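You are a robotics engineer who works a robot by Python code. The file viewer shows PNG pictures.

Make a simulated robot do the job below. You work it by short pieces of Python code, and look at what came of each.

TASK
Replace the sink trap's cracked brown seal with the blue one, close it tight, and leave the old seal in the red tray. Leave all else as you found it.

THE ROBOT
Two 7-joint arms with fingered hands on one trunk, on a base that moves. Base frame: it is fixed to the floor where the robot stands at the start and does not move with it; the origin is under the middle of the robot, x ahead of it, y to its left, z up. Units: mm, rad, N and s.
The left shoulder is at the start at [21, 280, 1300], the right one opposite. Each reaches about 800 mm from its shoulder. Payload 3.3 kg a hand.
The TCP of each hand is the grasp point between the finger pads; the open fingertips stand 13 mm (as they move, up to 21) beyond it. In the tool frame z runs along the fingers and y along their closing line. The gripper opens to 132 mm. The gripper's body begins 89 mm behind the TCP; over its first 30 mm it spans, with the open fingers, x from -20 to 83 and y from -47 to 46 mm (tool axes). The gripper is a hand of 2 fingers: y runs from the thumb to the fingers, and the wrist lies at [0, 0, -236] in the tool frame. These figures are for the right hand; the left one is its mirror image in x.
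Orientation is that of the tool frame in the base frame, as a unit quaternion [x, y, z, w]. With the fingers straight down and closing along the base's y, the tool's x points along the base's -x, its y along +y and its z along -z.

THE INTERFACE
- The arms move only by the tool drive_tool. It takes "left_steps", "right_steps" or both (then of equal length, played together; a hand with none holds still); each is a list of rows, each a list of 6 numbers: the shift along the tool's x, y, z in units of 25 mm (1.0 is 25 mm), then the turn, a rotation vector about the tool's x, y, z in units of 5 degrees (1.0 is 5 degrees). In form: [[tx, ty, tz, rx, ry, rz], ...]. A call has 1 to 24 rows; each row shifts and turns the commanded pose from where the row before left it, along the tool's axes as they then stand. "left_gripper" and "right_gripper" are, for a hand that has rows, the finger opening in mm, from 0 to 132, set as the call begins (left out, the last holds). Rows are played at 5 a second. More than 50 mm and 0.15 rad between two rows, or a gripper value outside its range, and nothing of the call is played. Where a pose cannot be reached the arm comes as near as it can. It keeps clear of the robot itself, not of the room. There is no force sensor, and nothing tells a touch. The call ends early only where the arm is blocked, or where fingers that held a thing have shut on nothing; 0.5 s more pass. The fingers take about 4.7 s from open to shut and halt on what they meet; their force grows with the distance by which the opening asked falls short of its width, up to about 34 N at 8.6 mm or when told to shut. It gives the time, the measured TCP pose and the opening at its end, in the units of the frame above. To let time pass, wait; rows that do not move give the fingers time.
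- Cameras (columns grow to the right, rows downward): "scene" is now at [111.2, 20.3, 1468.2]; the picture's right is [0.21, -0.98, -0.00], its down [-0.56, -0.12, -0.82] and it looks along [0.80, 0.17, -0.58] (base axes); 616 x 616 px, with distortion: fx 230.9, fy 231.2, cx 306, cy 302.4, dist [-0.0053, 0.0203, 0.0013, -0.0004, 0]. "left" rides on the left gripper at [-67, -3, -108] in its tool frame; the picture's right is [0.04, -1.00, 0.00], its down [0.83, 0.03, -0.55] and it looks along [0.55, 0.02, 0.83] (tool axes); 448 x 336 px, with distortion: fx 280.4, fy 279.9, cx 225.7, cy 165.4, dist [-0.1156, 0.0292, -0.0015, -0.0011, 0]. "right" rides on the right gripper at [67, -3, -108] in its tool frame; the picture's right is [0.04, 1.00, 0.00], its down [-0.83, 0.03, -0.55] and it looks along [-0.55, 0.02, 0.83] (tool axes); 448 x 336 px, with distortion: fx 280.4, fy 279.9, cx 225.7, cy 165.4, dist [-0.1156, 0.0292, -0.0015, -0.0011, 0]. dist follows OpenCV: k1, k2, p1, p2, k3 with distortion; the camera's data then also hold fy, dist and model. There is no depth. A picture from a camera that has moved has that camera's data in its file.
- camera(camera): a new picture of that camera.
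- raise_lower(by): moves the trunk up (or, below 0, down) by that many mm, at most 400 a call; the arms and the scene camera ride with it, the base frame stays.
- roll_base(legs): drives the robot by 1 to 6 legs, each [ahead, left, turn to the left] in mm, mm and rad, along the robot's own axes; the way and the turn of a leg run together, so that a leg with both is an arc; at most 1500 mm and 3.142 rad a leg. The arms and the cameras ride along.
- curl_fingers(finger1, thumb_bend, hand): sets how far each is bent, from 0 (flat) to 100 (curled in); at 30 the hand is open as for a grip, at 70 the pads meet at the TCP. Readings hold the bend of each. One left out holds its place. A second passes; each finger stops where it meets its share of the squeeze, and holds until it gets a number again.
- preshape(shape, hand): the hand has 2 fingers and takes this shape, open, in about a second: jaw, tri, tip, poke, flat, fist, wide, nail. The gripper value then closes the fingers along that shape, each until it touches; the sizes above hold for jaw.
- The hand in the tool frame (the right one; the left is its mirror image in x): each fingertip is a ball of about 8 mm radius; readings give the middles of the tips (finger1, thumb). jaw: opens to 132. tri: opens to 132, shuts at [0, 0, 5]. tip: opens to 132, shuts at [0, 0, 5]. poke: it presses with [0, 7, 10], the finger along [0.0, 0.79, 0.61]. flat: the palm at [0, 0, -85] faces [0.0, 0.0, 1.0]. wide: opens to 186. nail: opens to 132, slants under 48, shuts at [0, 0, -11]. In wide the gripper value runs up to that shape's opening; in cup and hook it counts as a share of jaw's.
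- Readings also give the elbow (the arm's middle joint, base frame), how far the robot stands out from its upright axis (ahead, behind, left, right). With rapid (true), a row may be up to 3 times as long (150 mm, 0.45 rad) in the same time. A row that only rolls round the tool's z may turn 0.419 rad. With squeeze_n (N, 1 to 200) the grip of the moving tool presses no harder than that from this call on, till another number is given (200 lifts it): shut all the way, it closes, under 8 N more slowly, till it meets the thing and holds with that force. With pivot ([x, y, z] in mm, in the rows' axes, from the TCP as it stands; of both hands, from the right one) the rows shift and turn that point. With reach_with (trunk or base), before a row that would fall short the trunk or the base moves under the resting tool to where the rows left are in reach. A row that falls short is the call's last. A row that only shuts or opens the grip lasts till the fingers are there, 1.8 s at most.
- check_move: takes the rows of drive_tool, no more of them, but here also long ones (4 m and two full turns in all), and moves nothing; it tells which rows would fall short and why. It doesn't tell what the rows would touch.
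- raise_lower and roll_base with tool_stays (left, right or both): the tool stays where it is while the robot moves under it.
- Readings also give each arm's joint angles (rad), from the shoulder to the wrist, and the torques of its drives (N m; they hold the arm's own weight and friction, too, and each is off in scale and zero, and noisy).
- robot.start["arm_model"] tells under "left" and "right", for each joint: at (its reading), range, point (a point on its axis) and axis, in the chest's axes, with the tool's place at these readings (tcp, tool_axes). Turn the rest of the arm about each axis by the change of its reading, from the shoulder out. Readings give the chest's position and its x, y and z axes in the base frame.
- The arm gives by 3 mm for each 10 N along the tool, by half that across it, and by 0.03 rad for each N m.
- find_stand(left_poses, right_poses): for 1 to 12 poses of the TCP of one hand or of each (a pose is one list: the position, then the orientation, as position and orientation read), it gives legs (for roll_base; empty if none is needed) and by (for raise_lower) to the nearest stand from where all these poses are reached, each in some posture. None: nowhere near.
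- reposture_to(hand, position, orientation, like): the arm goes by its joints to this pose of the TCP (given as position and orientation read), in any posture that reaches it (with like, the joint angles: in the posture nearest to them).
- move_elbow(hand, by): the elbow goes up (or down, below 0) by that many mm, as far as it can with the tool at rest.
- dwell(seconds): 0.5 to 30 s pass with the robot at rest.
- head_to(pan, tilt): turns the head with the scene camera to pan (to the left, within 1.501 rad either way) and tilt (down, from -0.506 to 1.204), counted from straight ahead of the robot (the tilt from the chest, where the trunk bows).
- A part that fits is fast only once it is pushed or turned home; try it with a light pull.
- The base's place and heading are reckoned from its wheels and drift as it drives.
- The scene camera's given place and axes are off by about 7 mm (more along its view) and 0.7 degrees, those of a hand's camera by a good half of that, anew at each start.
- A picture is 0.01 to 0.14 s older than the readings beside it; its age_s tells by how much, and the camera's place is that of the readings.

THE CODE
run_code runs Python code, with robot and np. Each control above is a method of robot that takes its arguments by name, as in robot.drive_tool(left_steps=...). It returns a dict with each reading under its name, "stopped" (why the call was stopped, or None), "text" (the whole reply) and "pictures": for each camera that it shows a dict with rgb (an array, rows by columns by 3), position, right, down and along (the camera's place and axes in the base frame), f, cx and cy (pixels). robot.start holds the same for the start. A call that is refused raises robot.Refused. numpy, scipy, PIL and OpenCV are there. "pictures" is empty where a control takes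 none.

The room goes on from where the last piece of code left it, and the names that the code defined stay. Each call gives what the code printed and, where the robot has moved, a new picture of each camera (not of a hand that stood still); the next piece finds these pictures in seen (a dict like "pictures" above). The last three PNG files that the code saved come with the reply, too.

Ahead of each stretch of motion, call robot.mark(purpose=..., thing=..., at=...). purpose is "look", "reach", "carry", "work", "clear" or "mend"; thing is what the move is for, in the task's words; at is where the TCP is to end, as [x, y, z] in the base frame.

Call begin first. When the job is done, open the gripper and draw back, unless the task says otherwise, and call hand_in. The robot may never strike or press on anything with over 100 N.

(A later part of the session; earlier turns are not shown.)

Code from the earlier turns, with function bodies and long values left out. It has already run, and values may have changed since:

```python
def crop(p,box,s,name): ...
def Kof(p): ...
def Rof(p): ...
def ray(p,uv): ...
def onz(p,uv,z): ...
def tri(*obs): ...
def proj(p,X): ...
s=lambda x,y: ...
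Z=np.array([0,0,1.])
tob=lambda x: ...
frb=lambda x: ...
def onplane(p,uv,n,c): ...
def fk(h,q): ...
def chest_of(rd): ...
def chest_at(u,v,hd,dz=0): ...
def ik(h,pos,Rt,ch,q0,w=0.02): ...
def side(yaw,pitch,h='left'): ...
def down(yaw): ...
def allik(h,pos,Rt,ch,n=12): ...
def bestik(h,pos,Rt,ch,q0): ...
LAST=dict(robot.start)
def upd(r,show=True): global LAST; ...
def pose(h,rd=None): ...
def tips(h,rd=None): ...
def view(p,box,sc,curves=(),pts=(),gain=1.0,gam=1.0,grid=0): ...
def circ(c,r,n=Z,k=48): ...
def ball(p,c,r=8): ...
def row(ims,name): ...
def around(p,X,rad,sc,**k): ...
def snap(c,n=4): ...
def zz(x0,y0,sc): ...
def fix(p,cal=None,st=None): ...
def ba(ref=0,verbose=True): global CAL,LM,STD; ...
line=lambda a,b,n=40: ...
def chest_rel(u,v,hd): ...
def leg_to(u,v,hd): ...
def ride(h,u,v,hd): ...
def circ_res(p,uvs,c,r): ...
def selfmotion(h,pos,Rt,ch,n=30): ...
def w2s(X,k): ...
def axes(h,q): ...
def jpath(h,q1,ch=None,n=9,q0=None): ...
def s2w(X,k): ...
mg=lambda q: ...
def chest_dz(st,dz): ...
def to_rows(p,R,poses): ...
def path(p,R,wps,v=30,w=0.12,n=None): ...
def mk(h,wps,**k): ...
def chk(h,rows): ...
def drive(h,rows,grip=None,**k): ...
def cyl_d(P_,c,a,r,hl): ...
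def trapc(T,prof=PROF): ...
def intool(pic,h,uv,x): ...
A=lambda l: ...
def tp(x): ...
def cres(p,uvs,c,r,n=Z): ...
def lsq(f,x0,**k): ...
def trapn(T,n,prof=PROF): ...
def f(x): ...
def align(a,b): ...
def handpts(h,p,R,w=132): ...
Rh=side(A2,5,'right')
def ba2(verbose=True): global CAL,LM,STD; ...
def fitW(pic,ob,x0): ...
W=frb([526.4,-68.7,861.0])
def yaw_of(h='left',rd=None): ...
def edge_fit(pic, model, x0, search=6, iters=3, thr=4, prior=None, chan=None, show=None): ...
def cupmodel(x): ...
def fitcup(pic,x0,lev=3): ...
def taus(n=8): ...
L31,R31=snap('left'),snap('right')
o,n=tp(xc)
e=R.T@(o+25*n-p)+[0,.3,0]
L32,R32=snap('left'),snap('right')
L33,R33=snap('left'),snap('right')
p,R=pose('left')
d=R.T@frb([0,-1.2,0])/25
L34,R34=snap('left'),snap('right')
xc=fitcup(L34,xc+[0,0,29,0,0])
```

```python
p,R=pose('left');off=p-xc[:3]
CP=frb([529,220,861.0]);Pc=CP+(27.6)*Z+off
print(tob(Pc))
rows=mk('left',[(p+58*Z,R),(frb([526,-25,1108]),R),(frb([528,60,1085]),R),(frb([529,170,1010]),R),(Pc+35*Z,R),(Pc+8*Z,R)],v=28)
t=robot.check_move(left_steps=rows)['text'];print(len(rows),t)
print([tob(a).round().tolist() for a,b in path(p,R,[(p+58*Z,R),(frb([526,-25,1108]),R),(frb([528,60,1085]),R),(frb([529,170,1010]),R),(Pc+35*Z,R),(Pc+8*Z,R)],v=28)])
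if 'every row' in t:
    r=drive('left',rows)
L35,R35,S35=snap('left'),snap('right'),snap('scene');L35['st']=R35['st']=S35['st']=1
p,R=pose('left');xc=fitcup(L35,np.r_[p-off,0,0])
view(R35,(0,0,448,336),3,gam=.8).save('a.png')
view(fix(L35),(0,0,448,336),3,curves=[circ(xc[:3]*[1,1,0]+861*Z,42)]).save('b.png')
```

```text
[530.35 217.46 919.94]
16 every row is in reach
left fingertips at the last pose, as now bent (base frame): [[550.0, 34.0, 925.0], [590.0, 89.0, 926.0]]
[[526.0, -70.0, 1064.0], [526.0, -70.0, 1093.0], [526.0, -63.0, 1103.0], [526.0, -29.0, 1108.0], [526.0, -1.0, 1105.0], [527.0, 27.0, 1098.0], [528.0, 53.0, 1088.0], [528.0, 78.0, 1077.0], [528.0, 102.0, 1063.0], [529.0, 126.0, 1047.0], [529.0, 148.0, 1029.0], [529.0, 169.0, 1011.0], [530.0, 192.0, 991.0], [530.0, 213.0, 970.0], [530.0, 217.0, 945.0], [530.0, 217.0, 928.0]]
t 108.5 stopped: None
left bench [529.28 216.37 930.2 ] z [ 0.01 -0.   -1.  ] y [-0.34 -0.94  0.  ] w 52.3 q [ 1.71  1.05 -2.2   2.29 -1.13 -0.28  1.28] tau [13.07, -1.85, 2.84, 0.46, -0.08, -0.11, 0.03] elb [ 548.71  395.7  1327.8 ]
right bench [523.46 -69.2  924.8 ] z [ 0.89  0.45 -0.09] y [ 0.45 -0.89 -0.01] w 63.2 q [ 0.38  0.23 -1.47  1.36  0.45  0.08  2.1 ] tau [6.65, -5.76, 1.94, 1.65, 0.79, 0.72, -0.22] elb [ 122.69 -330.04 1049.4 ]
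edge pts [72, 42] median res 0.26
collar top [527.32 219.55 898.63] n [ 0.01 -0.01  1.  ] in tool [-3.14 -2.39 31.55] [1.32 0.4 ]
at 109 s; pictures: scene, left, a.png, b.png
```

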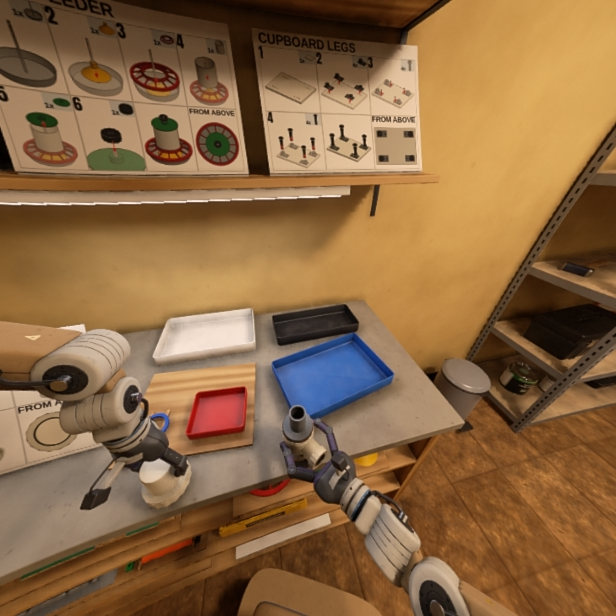

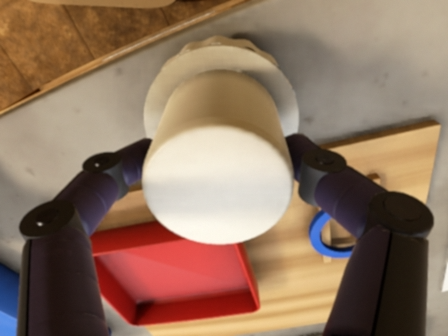

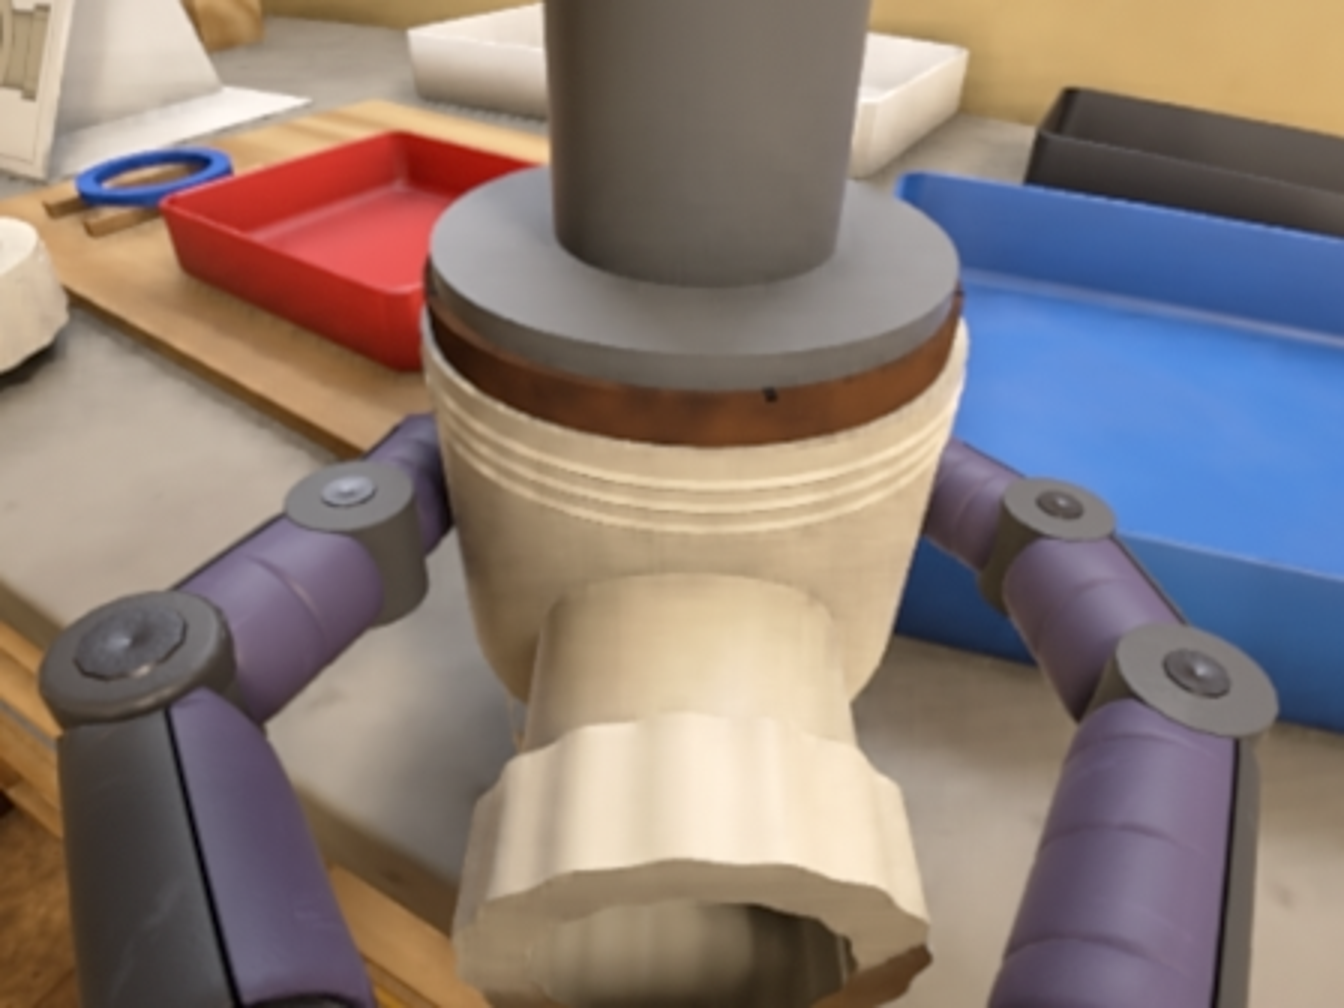

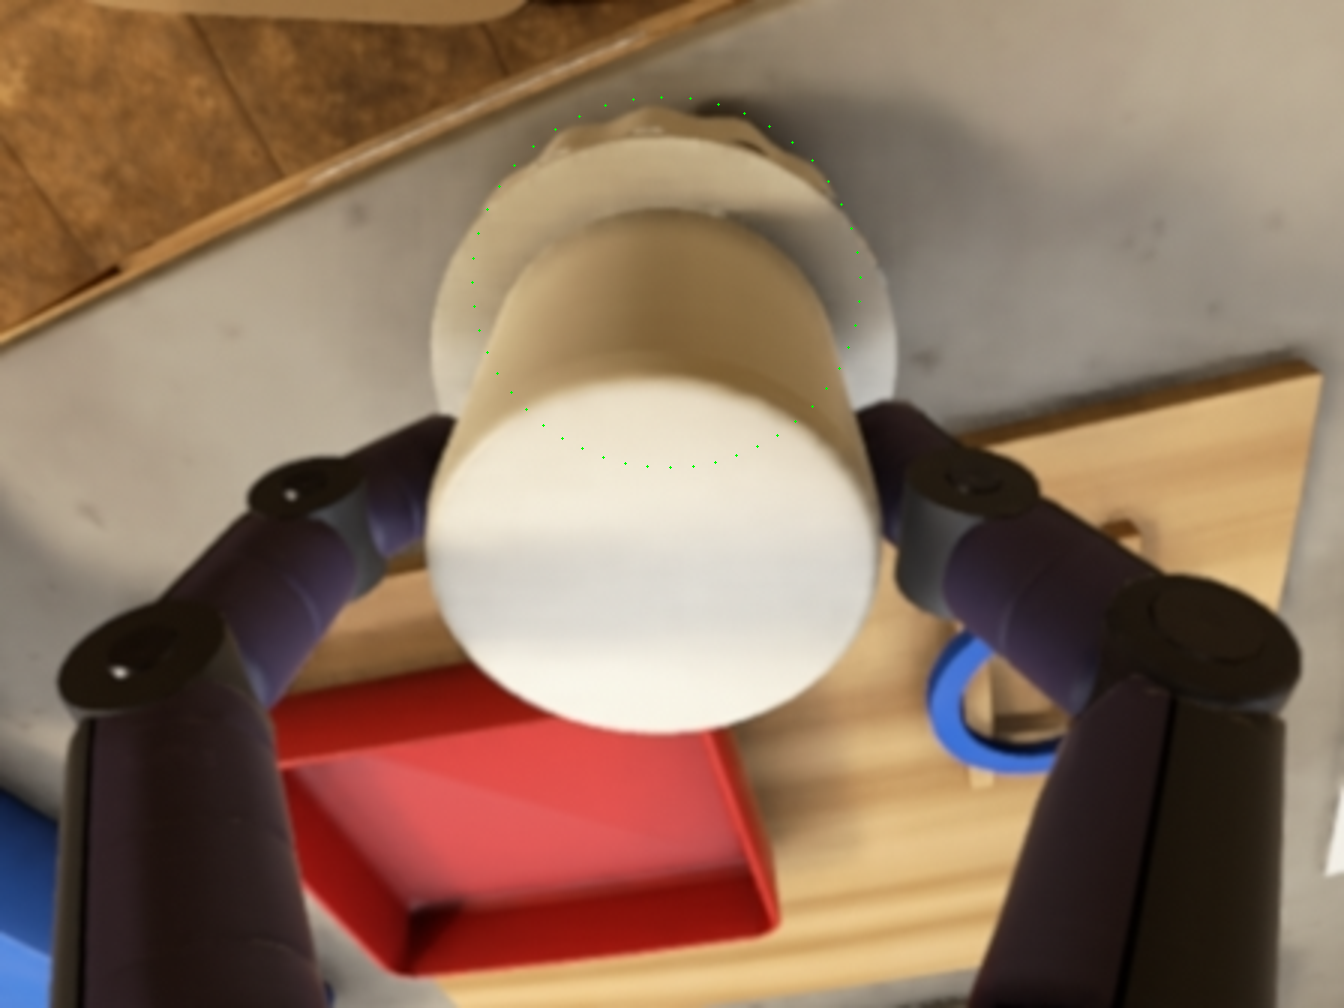

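```python
r=drive('left',[[0,0,.24,0,0,0],[0,0,.17,0,0,0]])
robot.mark(purpose='clear',thing="sink trap's cup",at=pose('left')[0].tolist())
r=drive('left',[[0]*6],76)
L36,R36,S36=snap('left'),snap('right'),snap('scene');L36['st']=R36['st']=S36['st']=1
xcup=fitcup(L36,xc-[0,0,10,0,0],lev=30)
FR=fix(R35)
rg={'flange top':A([(545,168),(470,192),(430,245),(460,296),(560,338),(700,354),(830,345),(920,316),(960,268),(925,215),(850,182)]),
'flange bot':A([(440,300),(490,347),(580,379),(700,391),(820,382),(900,357),(950,310)]),
'seal bot':A([(440,350),(490,398),(580,431),(700,445),(820,435),(895,410),(945,362)]),
'tube':A([(560,243),(600,271),(700,287),(790,278),(830,255)]),
'body0':A([(480,650),(505,685),(525,703),(855,700),(878,668)])}
def f(x):
    res=[cres(FR,uv,[x[0],x[1],z],r_) for uv,(z,r_) in zip(rg.values(),[(x[2],x[3]),(x[4],x[3]),(x[5],x[6]),(x[2],x[7]),(x[8],35.2)])]
    d=np.array([x[0],x[1],0])-frb([524,-69.5,0])
    return np.concatenate(res+[[d@Rh[:,2]*3]])
r=lsq(f,[*W[:2],968,33,964,958,34,18,903]);print(tob([*r.x[:2],0]),r.x[2:],np.abs(r.fun).max())
SEAT=np.array([*r.x[:2],r.x[5]])
around(fix(S36),SEAT,40,12,curves=[circ(SEAT+10*Z,33),circ(SEAT+55*Z,18)],gam=.8).save('a.png')
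```

```text
t 109.3 stopped: None
left bench [530.23 218.11 919.2 ] z [ 0.01 -0.   -1.  ] y [-0.34 -0.94 -0.  ] w 52.3 q [ 1.64  1.06 -2.16  2.27 -1.13 -0.31  1.25] tau [13.75, -1.46, 2.53, 0.42, -0.01, -0.23, -0.01] elb [ 549.35  397.76 1312.2 ]
right bench [523.43 -69.1  924.8 ] z [ 0.89  0.45 -0.09] y [ 0.45 -0.89 -0.  ] w 63.2 q [ 0.38  0.23 -1.47  1.36  0.45  0.08  2.1 ] tau [6.79, -6.16, 1.77, 1.53, 0.84, 0.98, -0.21] elb [ 119.57 -329.7  1054.4 ]
t 110.3 stopped: None
left bench [530.09 217.86 919.5 ] z [ 0.01 -0.   -1.  ] y [-0.34 -0.94  0.  ] w 76.0 q [ 1.65  1.06 -2.16  2.27 -1.13 -0.31  1.25] tau [13.22, -1.0, 2.83, 0.63, -0.06, -0.14, 0.04] elb [ 549.35  397.76 1312.2 ]
right bench [523.43 -69.1  924.8 ] z [ 0.89  0.45 -0.09] y [ 0.45 -0.89 -0.  ] w 63.2 q [ 0.38  0.23 -1.47  1.36  0.45  0.08  2.1 ] tau [6.78, -5.59, 0.99, 1.79, 0.86, 0.8, -0.27] elb [ 122.02 -330.24 1051.  ]
edge pts [71, 46] median res 0.23
collar top [528.29 219.74 887.45] n [0.02 0.   1.  ] in tool [-2.53 -1.16 32.03] [ 1.65 -0.48]
[523.8  -69.48   0.  ] [964.05  32.79 959.98 954.27  33.89  17.55 901.19] 2.300890255023377
box (258, 387, 338, 467) scale 12
at 110 s; pictures: scene, left, a.png
```

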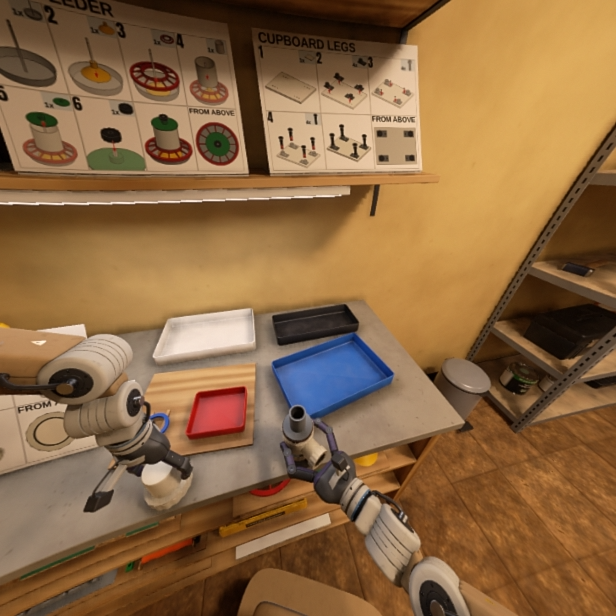

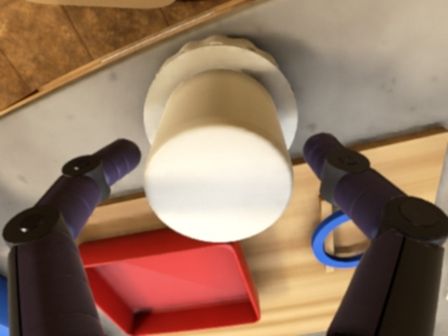

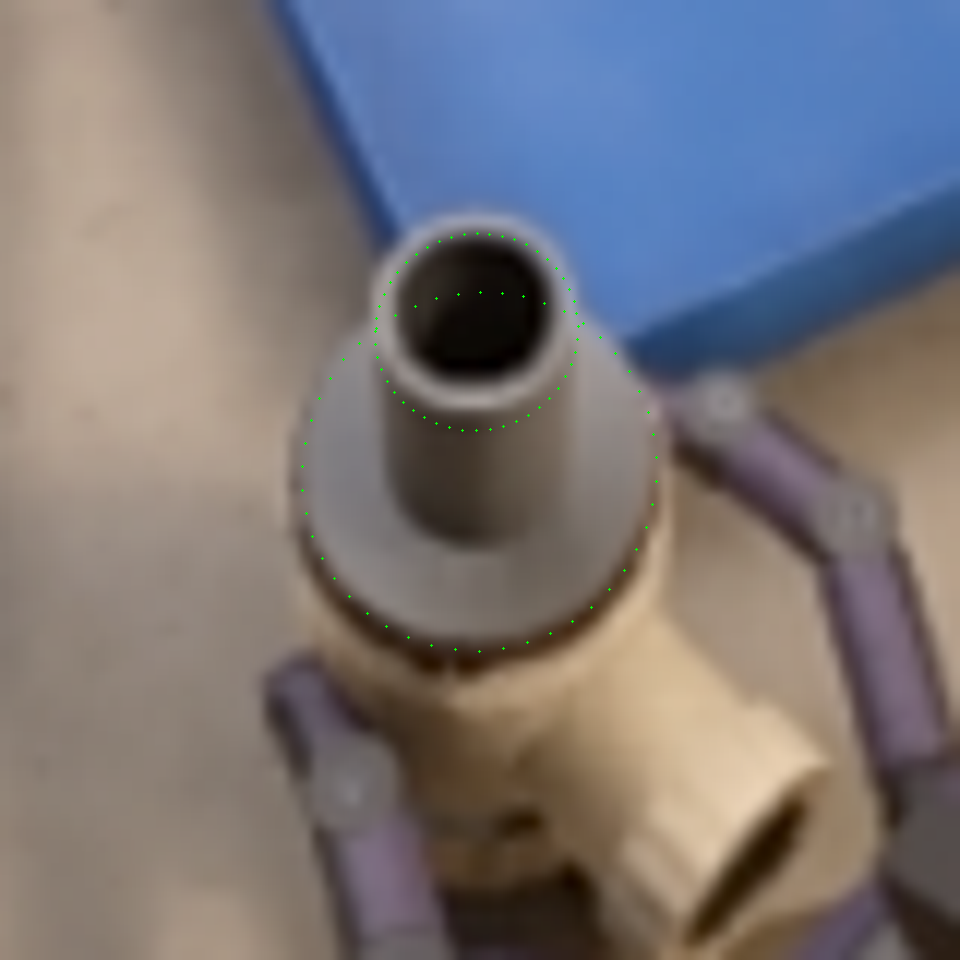

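```python
p,R=pose('left');RS=down(27)
Pt=SEAT*[1,1,0]+1000*Z
rows=mk('left',[(p+45*Z,down(152)),(frb([528,110,1025]),down(105)),(frb([525,-20,1058]),down(50)),(Pt+38*Z,RS)],v=32,w=.14)
t=robot.check_move(left_steps=rows)['text'];print(len(rows),t)
robot.mark(purpose='reach',thing="sink trap's black tube",at=Pt.tolist())
if 'every row' in t: r=drive('left',rows)
L37,R37=snap('left'),snap('right');L37['st']=R37['st']=1
view(fix(L37),(0,0,448,336),3,curves=[circ(SEAT+10*Z,33),circ(SEAT+61*Z,17.5)],gam=.8).save('a.png')
```

```text
18 every row is in reach
left fingertips at the last pose, as now bent (base frame): [[474.0, -168.0, 1033.0], [492.0, -259.0, 1034.0]]
t 115.0 stopped: None
left bench [ 522.3   -68.08 1038.9 ] z [ 0. -0. -1.] y [-0.45  0.89 -0.  ] w 76.1 q [ 1.96  0.07 -2.02  1.7  -1.11  0.33 -0.59] tau [20.28, 0.63, 3.28, -2.51, -0.05, -0.18, 0.03] elb [ 536.86  128.99 1417.  ]
right bench [522.9  -70.51 923.5 ] z [ 0.89  0.45 -0.09] y [ 0.45 -0.89 -0.  ] w 63.2 q [ 0.38  0.23 -1.48  1.36  0.45  0.07  2.1 ] tau [6.16, -5.24, 1.35, 2.05, 0.88, 0.89, -0.21] elb [ 122.02 -330.24 1051.  ]
at 115 s; pictures: scene, left, a.png
```

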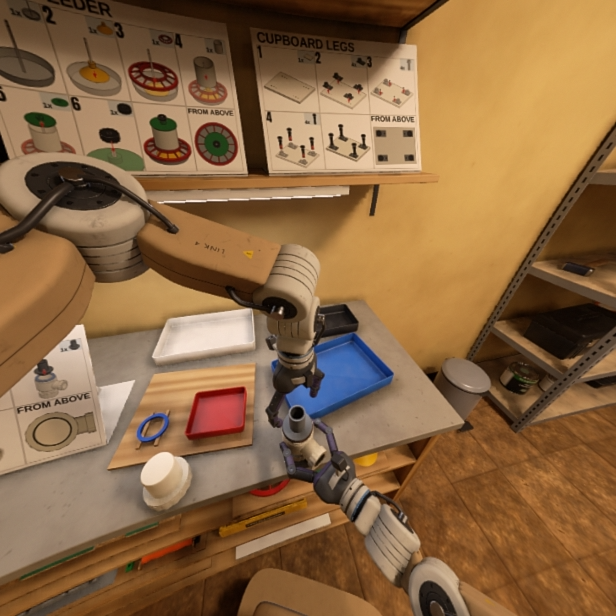

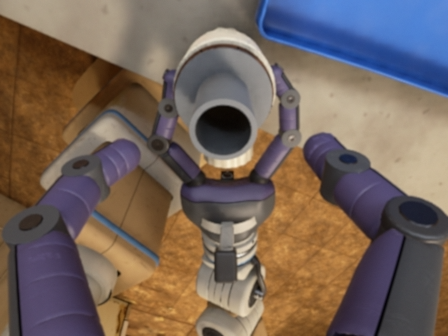

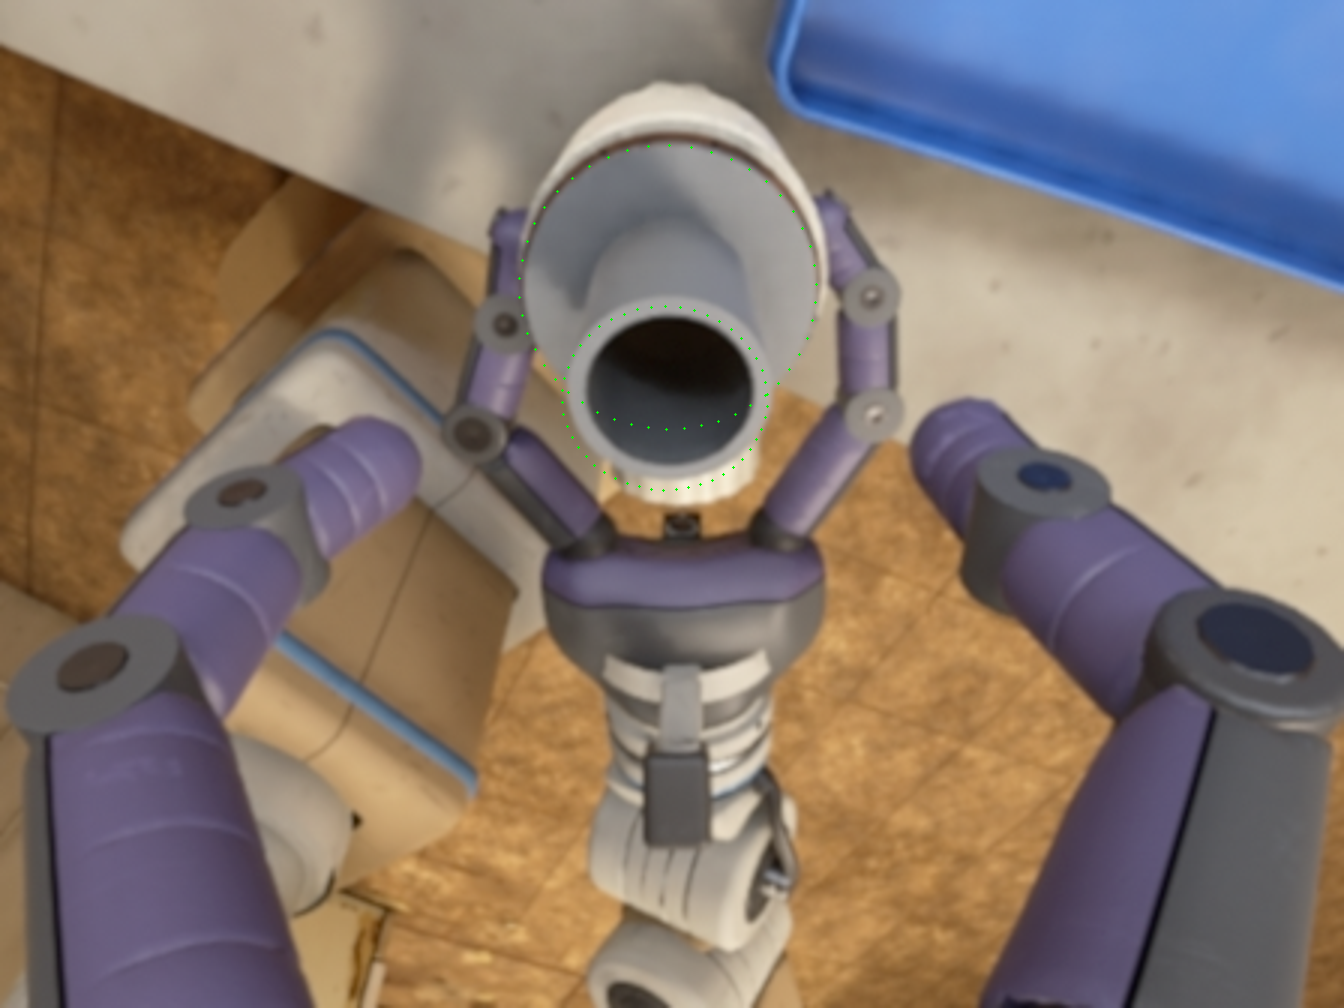

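```python
def tubemodel(x):
    o,n=tp(x);return [(o,32.8,n,lambda uv,X:uv[:,1]<proj(FPIC,o)[0,1]+8),(o+x[5]*n,x[6],n,None)]
FPIC=fix(L37)
xt,_=edge_fit(L37,tubemodel,[*(SEAT+10*Z),0,0,47,14.5],search=2.5,prior=lambda x:np.r_[10*x[3:5],(x[2]-964.5)*3]);print(tob(xt[:3]),xt[3:])
Pt=xt[:3]*[1,1,0]+1000*Z+.3*RS[:,1]
r=drive('left',mk('left',[(Pt,RS)],v=14),50)
L38,R38=snap('left'),snap('right');L38['st']=R38['st']=1
r=drive('left',[[0]*6]*2,0,squeeze_n=15)
TUBEG=pose('left');print(LAST['left_fingertips'])
L39,R39=snap('left'),snap('right');L39['st']=R39['st']=1
robot.mark(purpose='carry',thing="sink trap's black tube",at=frb([625,-20,901]).tolist())
r=drive('left',[[0,0,-a/25,0,0,0] for a in (3,5,7,7)])
L40,R40=snap('left'),snap('right');L40['st']=R40['st']=1
row([view(a,(130,0,320,230),2.4,gam=.8) for a in (L38,L39,L40)],'a.png')
row([view(a,(100,0,360,200),2.6,gam=.8) for a in (R39,R40)],'b.png')
```

```text
edge pts [37, 90] median res 0.02
[524.8  -69.98 964.51] [-0.02 -0.   48.42 14.4 ]
t 116.3 stopped: None
left bench [ 525.64  -71.69 1001.1 ] z [-0.  0. -1.] y [-0.45  0.89  0.  ] w 48.7 q [ 1.87  0.05 -2.06  1.64 -1.07  0.26 -0.62] tau [20.96, 0.06, 3.24, -1.96, -0.02, -0.23, 0.06] elb [ 545.26  119.15 1388.  ]
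right bench [522.81 -70.54 923.5 ] z [ 0.89  0.45 -0.09] y [ 0.45 -0.89 -0.  ] w 63.2 q [ 0.38  0.23 -1.48  1.36  0.45  0.07  2.1 ] tau [6.59, -6.24, 1.4, 1.24, 0.93, 0.93, -0.22] elb [ 122.02 -330.24 1051.  ]
t 117.6 stopped: None
left bench [ 526.04  -71.26 1000.6 ] z [ 0.  0. -1.] y [-0.45  0.89  0.  ] w 31.2 q [ 1.87  0.05 -2.07  1.64 -1.07  0.26 -0.62] tau [20.26, -0.26, 3.4, -2.4, -0.04, -0.13, 0.0] elb [ 543.62  115.13 1392.4 ]
right bench [522.81 -70.54 923.5 ] z [ 0.89  0.45 -0.09] y [ 0.46 -0.89 -0.01] w 63.2 q [ 0.38  0.23 -1.48  1.36  0.45  0.07  2.1 ] tau [6.6, -5.33, 1.06, 2.35, 0.89, 0.93, -0.17] elb [ 122.02 -330.24 1051.  ]
[[-0.7, 24.3, 5.3], [0.0, -22.1, 4.0]]
t 118.8 stopped: None
left bench [ 526.03  -70.53 1022.2 ] z [ 0.  0. -1.] y [-0.45  0.89  0.  ] w 31.3 q [ 1.92  0.06 -2.04  1.66 -1.1   0.3  -0.61] tau [20.77, 0.29, 3.28, -2.12, -0.09, -0.09, 0.07] elb [ 540.81  122.96 1406.  ]
right bench [522.81 -70.54 923.5 ] z [ 0.89  0.45 -0.09] y [ 0.46 -0.89 -0.01] w 63.2 q [ 0.38  0.23 -1.48  1.36  0.45  0.08  2.1 ] tau [7.05, -5.86, 1.7, 1.82, 0.83, 0.86, -0.15] elb [ 122.02 -330.24 1051.  ]
at 119 s; pictures: scene, left, a.png, b.png
```

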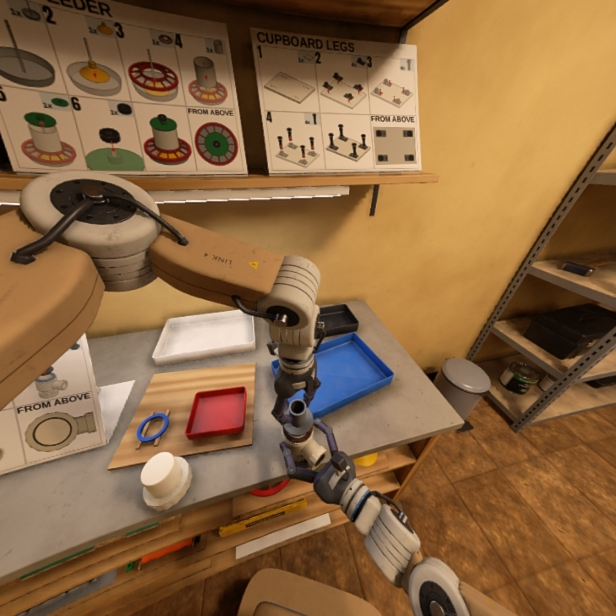

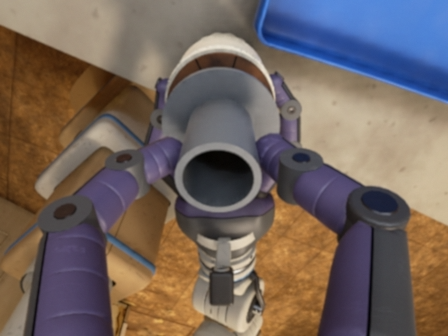

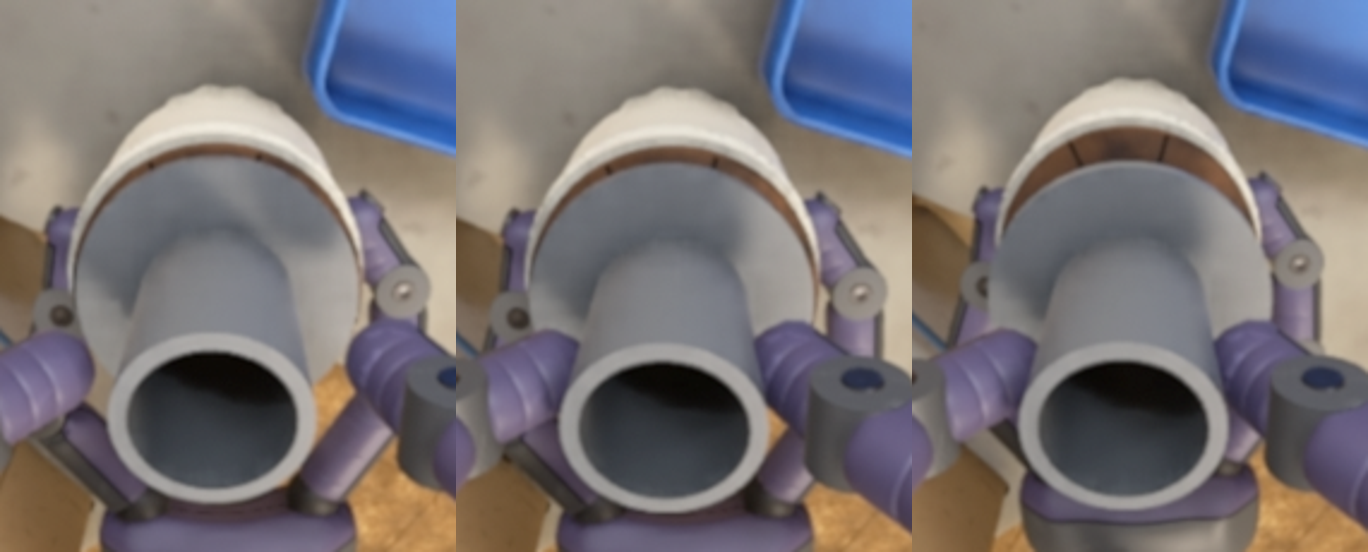

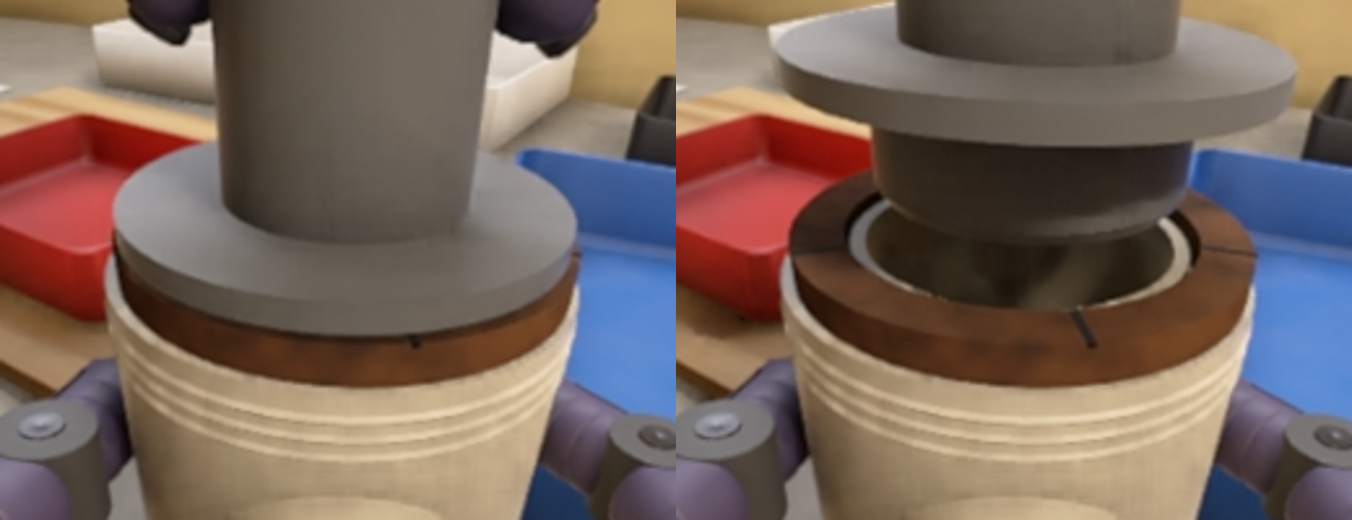

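```python
view(R40,(120,0,360,170),5.5,gam=.7).save('a.png')
def fittube(pic,x0):
    global FPIC
    FPIC=fix(pic)
    m=lambda x:tubemodel(np.r_[x,48.4,14.4])
    x,_=edge_fit(pic,m,x0[:5],search=3,prior=lambda x:.5*x[3:5]);p,R=pose('left',pic['rd']);o,n=tp(x)
    print('flange top',tob(o),'n',tob(n),'in tool',R.T@(o-p),np.degrees(R.T@n)[:2]);return x
x38=fittube(L38,xt);x39=fittube(L39,x38+[0,0,1,0,0]);x40=fittube(L40,x39+[0,0,21.6,0,0])
row([view(fix(a),(130,0,320,230),2.4,gam=.8,curves=[circ(c,r_,n_) for c,r_,n_,_ in tubemodel(np.r_[x,48.4,14.4])]) for a,x in ((L38,x38),(L39,x39),(L40,x40))],'b.png')
```

```text
edge pts [29, 90] median res 0.02
flange top [525.9  -69.33 966.15] n [-0.  0.  1.] in tool [-1.36  1.91 34.95] [0.13 0.34]
edge pts [44, 90] median res 0.15
flange top [524.61 -68.4  966.76] n [ 0.   -0.01  1.  ] in tool [-0.02  3.19 33.84] [ 0.01 -0.4 ]
edge pts [34, 41] median res 0.32
flange top [526.62 -69.24 991.31] n [-0.    0.03  1.  ] in tool [-1.1   0.89 30.89] [-0.58  1.66]
at 119 s; pictures: a.png, b.png
```

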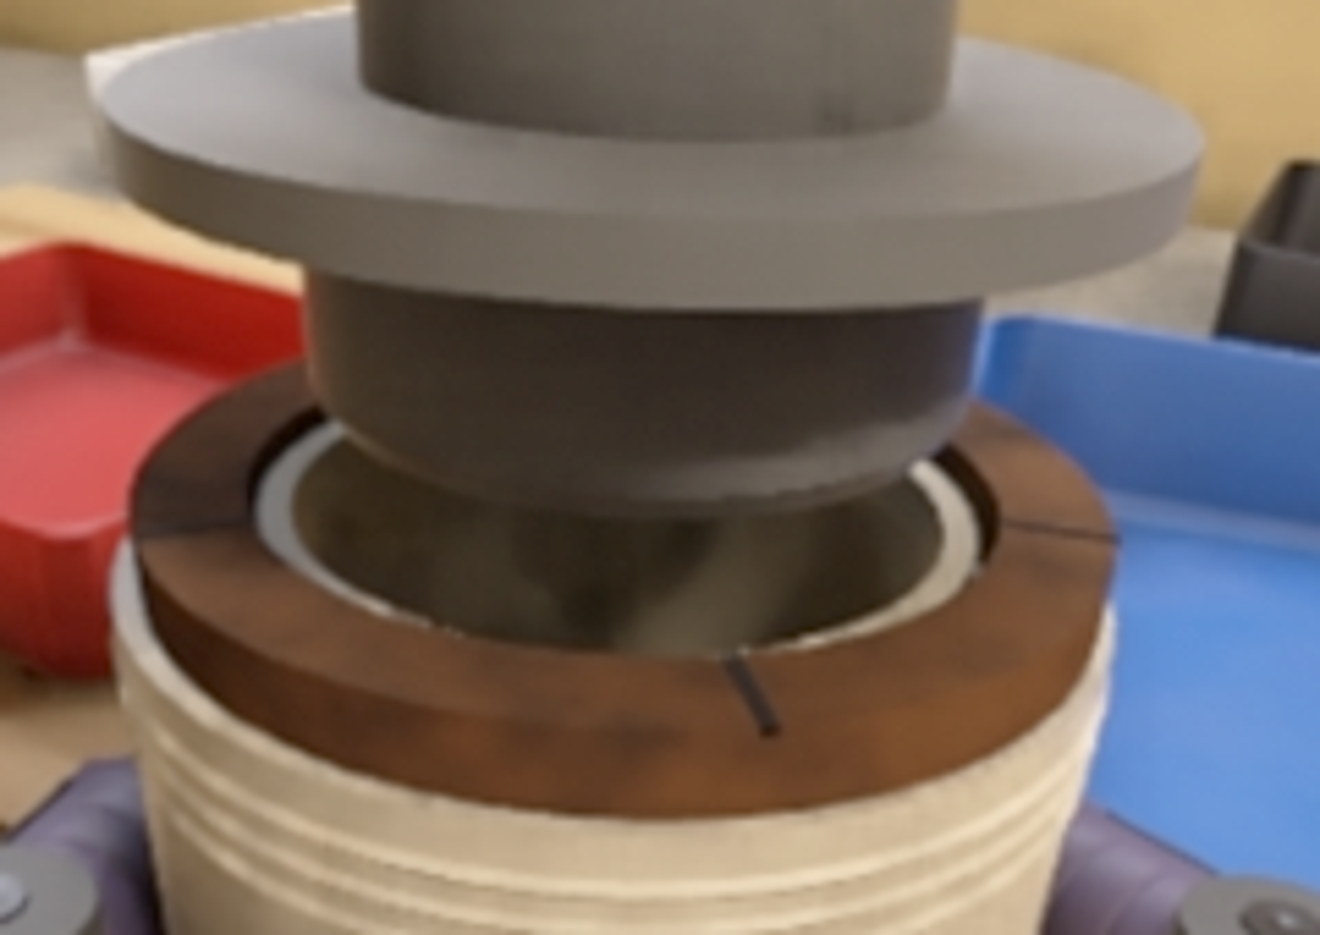

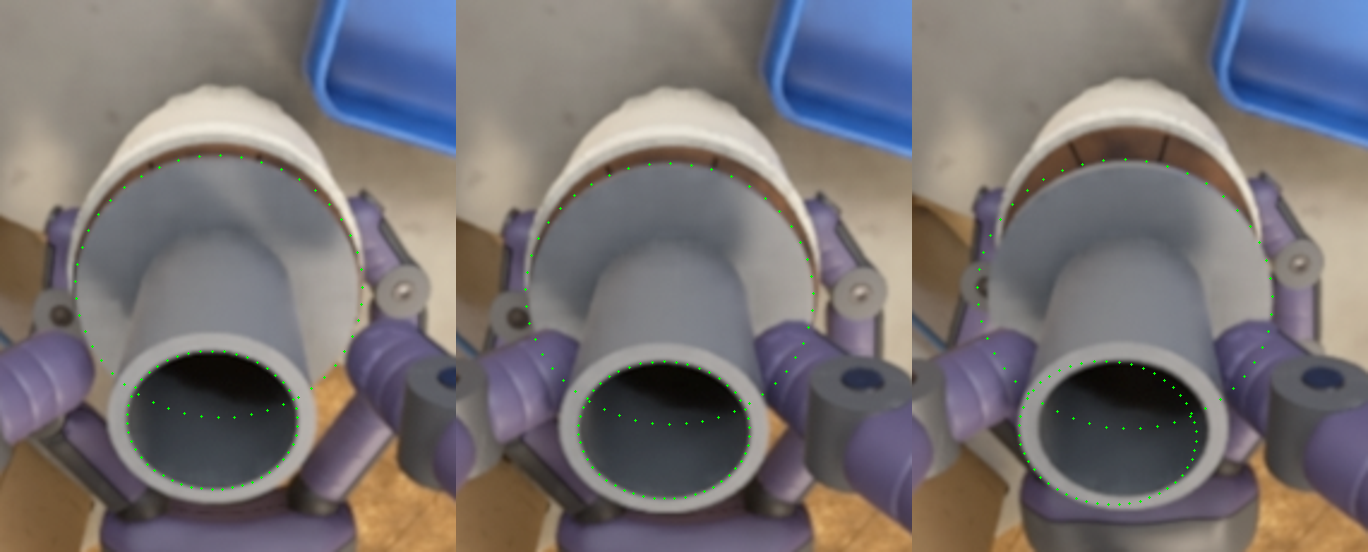

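```python
z55=zz(120,0,5.5);Bz=lambda l:[z55(*a) for a in l];FR=fix(R40)
c1=Bz([(350,10),(200,32),(98,90),(170,155),(400,200),(700,221),(950,215),(1130,190),(1203,135),(1130,80),(970,42)]);c2=Bz([(150,205),(300,262),(500,295),(700,311),(950,299),(1100,262),(1170,215)])
c3=Bz([(400,480),(500,505),(640,519),(780,511),(870,488)])
f=lambda x:np.r_[cres(FR,c1,x[:3],32.8),cres(FR,c2,x[:3]-x[3]*Z,32.8),cres(FR,c3,x[:3]-x[4]*Z,19.5)]
r=lsq(f,[*x39[:2],987,4,20]);print(tob(r.x[:3]),r.x[3:],np.abs(r.fun).max());TLEN=r.x[4]
p,R=pose('left');toff=p-(r.x[:3]-TLEN*Z);print(toff)
# seal and lip
so=Bz([(300,358),(190,415),(132,510),(200,620),(400,700),(640,735),(880,715),(1040,650),(1118,545),(1060,450),(980,402)]);si=Bz([(320,405),(250,485),(300,572),(450,635),(640,657),(830,640),(960,580),(1002,515),(945,447)])
bo=Bz([(345,437),(292,505),(330,570),(400,612),(880,612),(942,540),(912,475)]);lo_=Bz([(330,425),(256,505),(982,540),(925,462)])
f=lambda x:np.r_[cres(FR,so,x[:3],34),cres(FR,si,x[:3],x[3]),cres(FR,bo,[x[4],x[5],x[6]],x[7]),cres(FR,lo_,[x[4],x[5],x[6]],x[8]),(x[4:6]-x[:2])@Rh[:2,2]*3]
r=lsq(f,[*SEAT[:2],960,26,*SEAT[:2],958,23,25]);print('seal',tob(r.x[:3]),r.x[3],'lip',tob(r.x[4:7]),r.x[7:],np.abs(r.fun).max())
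TP=frb([622,-20,861.0]);Ptp=TP+toff*[0,0,1]
rows=mk('left',[(p+14*Z,R),(frb([585,-38,1030]),R),(Ptp+70*Z,R),(Ptp+7*Z,R)],v=25)
t=robot.check_move(left_steps=rows)['text'];print(len(rows),t)
if 'every row' in t: r=drive('left',rows)
L41,R41=snap('left'),snap('right');L41['st']=R41['st']=1
view(fix(L41),(0,0,448,336),3,curves=[circ(TP,33)]).save('a.png')
view(R41,(120,0,360,170),5.5,gam=.7).save('b.png')
```

```text
[522.91 -70.29 984.87] [ 3.86 20.6 ] 2.308572551279091
[ 2.94 -1.1  57.93]
seal [522.83 -70.36 959.08] 25.99951332955021 lip [522.7  -70.1  957.38] [22.84 25.42] 1.204679631949039
9 every row is in reach
left fingertips at the last pose, as now bent (base frame): [[587.0, -170.0, 920.0], [595.0, -216.0, 921.0]]
t 121.1 stopped: None
left bench [619.77 -19.42 925.7 ] z [ 0.  0. -1.] y [-0.45  0.89  0.  ] w 31.4 q [ 1.68  0.2  -2.18  1.36 -1.    0.21 -1.01] tau [22.92, -0.59, 2.99, -1.77, 0.05, -0.18, 0.02] elb [ 568.24  151.38 1333.1 ]
right bench [522.87 -70.41 923.5 ] z [ 0.89  0.45 -0.09] y [ 0.45 -0.89 -0.  ] w 63.2 q [ 0.38  0.23 -1.48  1.36  0.45  0.08  2.1 ] tau [7.0, -5.93, 1.77, 1.34, 0.59, 0.9, -0.21] elb [ 122.02 -330.24 1051.  ]
at 121 s; pictures: scene, left, a.png, b.png
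```

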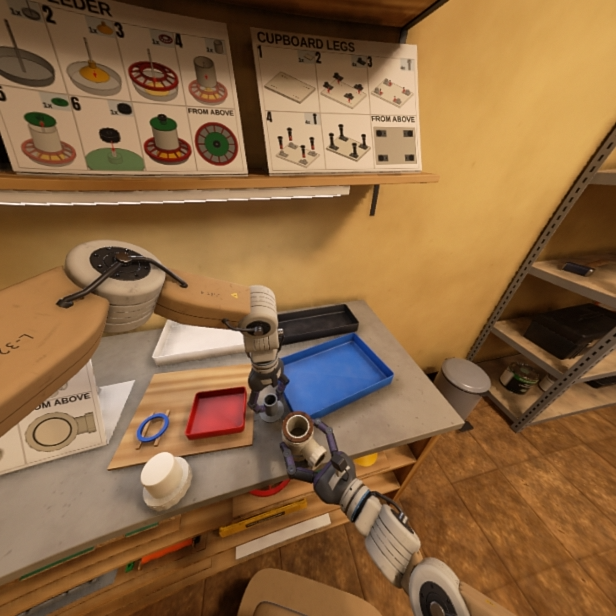

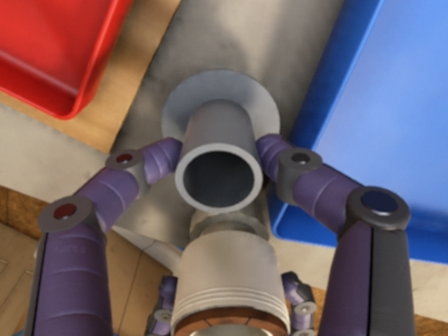

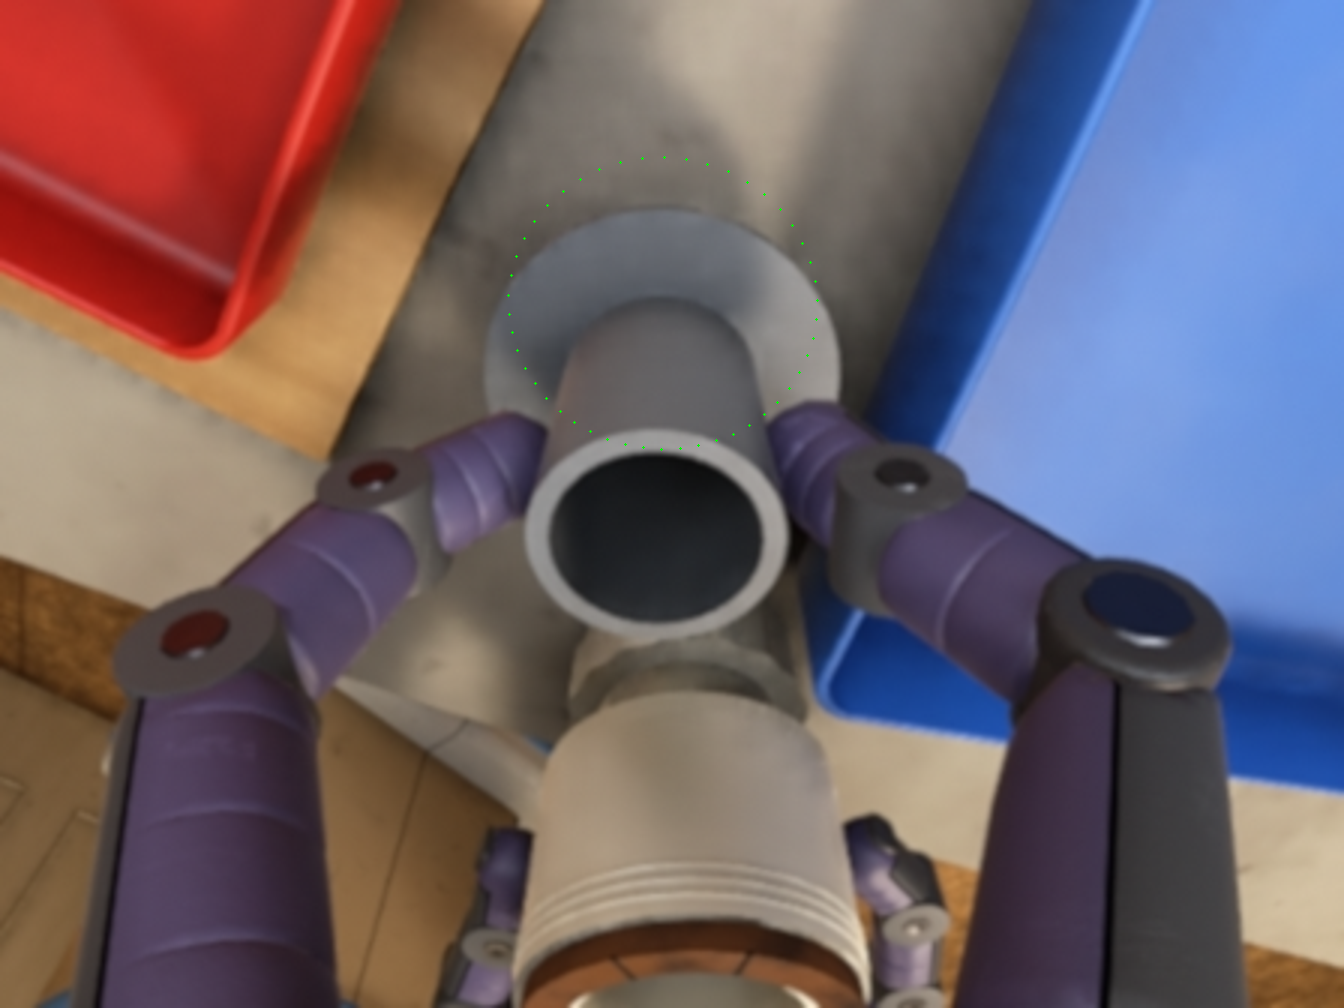

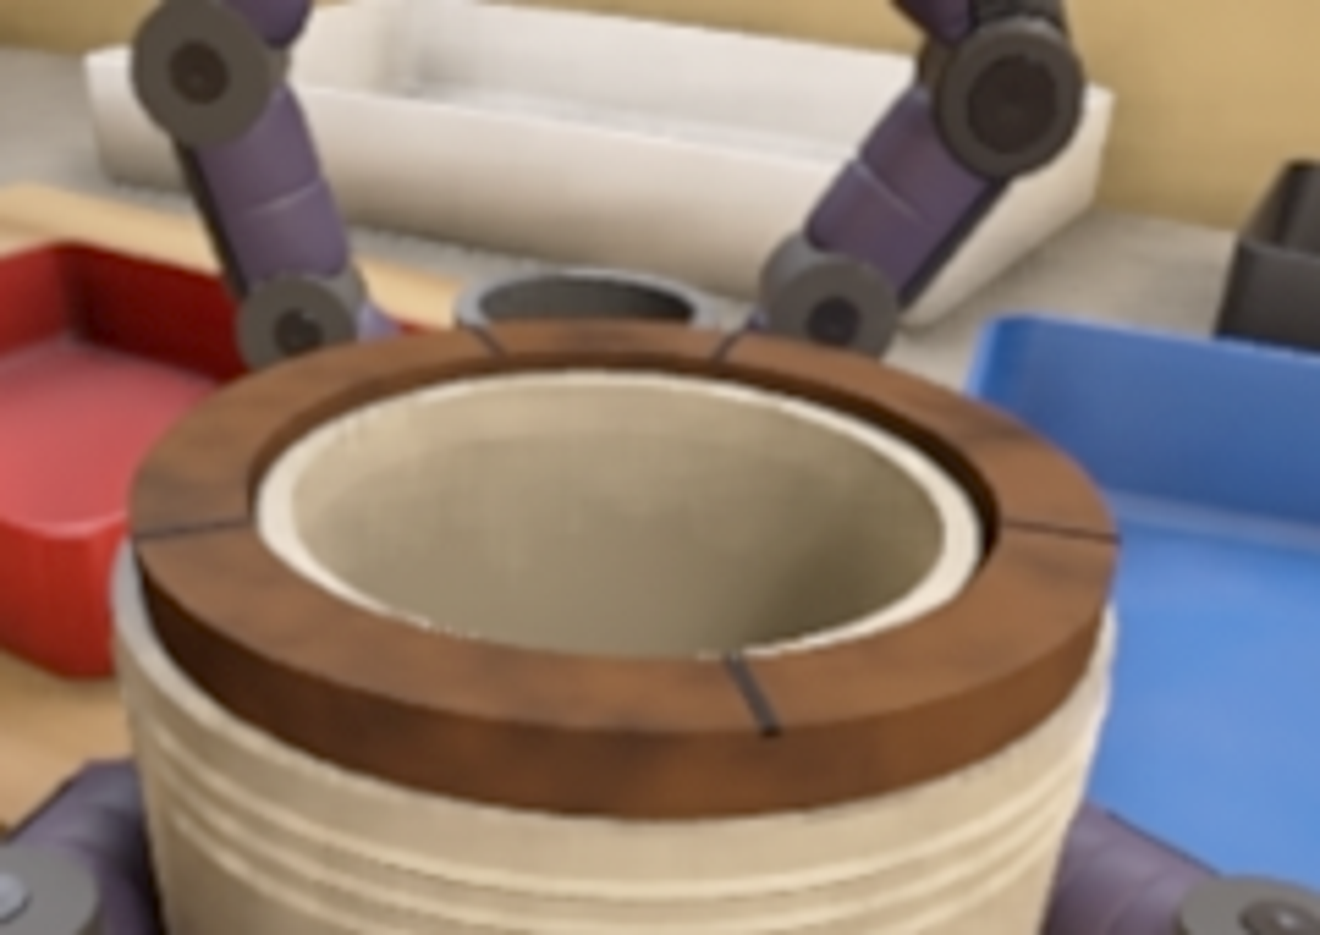

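```python
r=drive('left',[[0,0,a/25,0,0,0] for a in (5,3,1.6)])
TUBEP=pose('left')
robot.mark(purpose='clear',thing="sink trap's black tube",at=(TUBEP[0]+70*Z).tolist())
r=drive('left',[[0]*6],52)
L42=snap('left');L42['st']=1
p,R=pose('left')
x42=fittube(L42,x39+np.r_[p-TUBEG[0]-1.0*R[:,1],0,0])
row([view(fix(a),(130,0,320,230),3,gam=.8,curves=[circ(c,r_,n_) for c,r_,n_,_ in tubemodel(np.r_[x,48.4,14.4])]) for a,x in ((L42,x42),)],'b.png')
Ps=frb([524.5,-69.8,964.0])
robot.mark(purpose='reach',thing="cracked brown seal",at=Ps.tolist())
rows=mk('left',[(p+50*Z,R),(frb([590,-36,998]),RS),(frb([540,-62,1000]),RS),(Ps+22*Z,RS)],v=22)
r=drive('left',rows,86)
L43,R43=snap('left'),snap('right');L43['st']=R43['st']=1
print(LAST['left_fingertips'])
row([view(fix(L43),(100,0,350,230),2.7,gam=.8,curves=[circ(Ps-3*Z,34)]),view(fix(R43),(60,0,400,230),2,gam=.8,curves=[ball(fix(R43),t) for t in tips('left')])],'a.png')
```

```text
t 122.0 stopped: None
left bench [622.4  -18.44 915.6 ] z [-0. -0. -1.] y [-0.45  0.89  0.  ] w 31.1 q [ 1.65  0.19 -2.19  1.33 -0.99  0.2  -1.02] tau [22.91, -0.47, 3.08, -2.0, -0.01, -0.26, -0.05] elb [ 567.38  151.86 1323.9 ]
right bench [522.97 -70.38 923.5 ] z [ 0.89  0.45 -0.09] y [ 0.45 -0.89 -0.  ] w 63.2 q [ 0.38  0.23 -1.48  1.37  0.45  0.07  2.1 ] tau [6.53, -5.52, 1.42, 1.79, 0.68, 0.86, -0.26] elb [ 122.02 -330.24 1051.  ]
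t 123.0 stopped: None
left bench [622.44 -18.22 915.9 ] z [ 0.  0. -1.] y [-0.45  0.89  0.  ] w 51.1 q [ 1.65  0.19 -2.19  1.33 -0.99  0.2  -1.02] tau [22.43, -0.95, 2.81, -2.14, -0.04, -0.18, 0.04] elb [ 567.38  151.86 1323.9 ]
right bench [522.87 -70.41 923.5 ] z [ 0.89  0.45 -0.09] y [ 0.46 -0.89 -0.01] w 63.2 q [ 0.38  0.23 -1.48  1.36  0.45  0.08  2.1 ] tau [6.47, -6.04, 1.22, 1.63, 0.74, 0.87, -0.26] elb [ 122.02 -330.24 1051.  ]
edge pts [23, 43] median res 0.49
flange top [621.74 -17.48 885.14] n [0.03 0.02 1.  ] in tool [ 0.29  0.98 30.76] [-2.19  0.14]
t 125.2 stopped: None
left bench [524.93 -72.1  985.8 ] z [-0.  0. -1.] y [-0.45  0.89  0.  ] w 84.2 q [ 1.78  0.07 -1.99  1.61 -1.16  0.18 -0.66] tau [20.43, 0.41, 3.36, -1.34, 0.02, -0.26, -0.03] elb [ 547.81  116.46 1365.4 ]
right bench [522.78 -70.44 923.5 ] z [ 0.89  0.45 -0.09] y [ 0.45 -0.89 -0.01] w 63.2 q [ 0.38  0.23 -1.48  1.36  0.45  0.07  2.1 ] tau [6.56, -4.45, 1.34, 2.12, 0.93, 0.97, -0.24] elb [ 122.02 -330.24 1051.  ]
[[0.3, 49.6, 4.4], [0.3, -51.0, 4.9]]
at 125 s; pictures: scene, left, b.png, a.png
```

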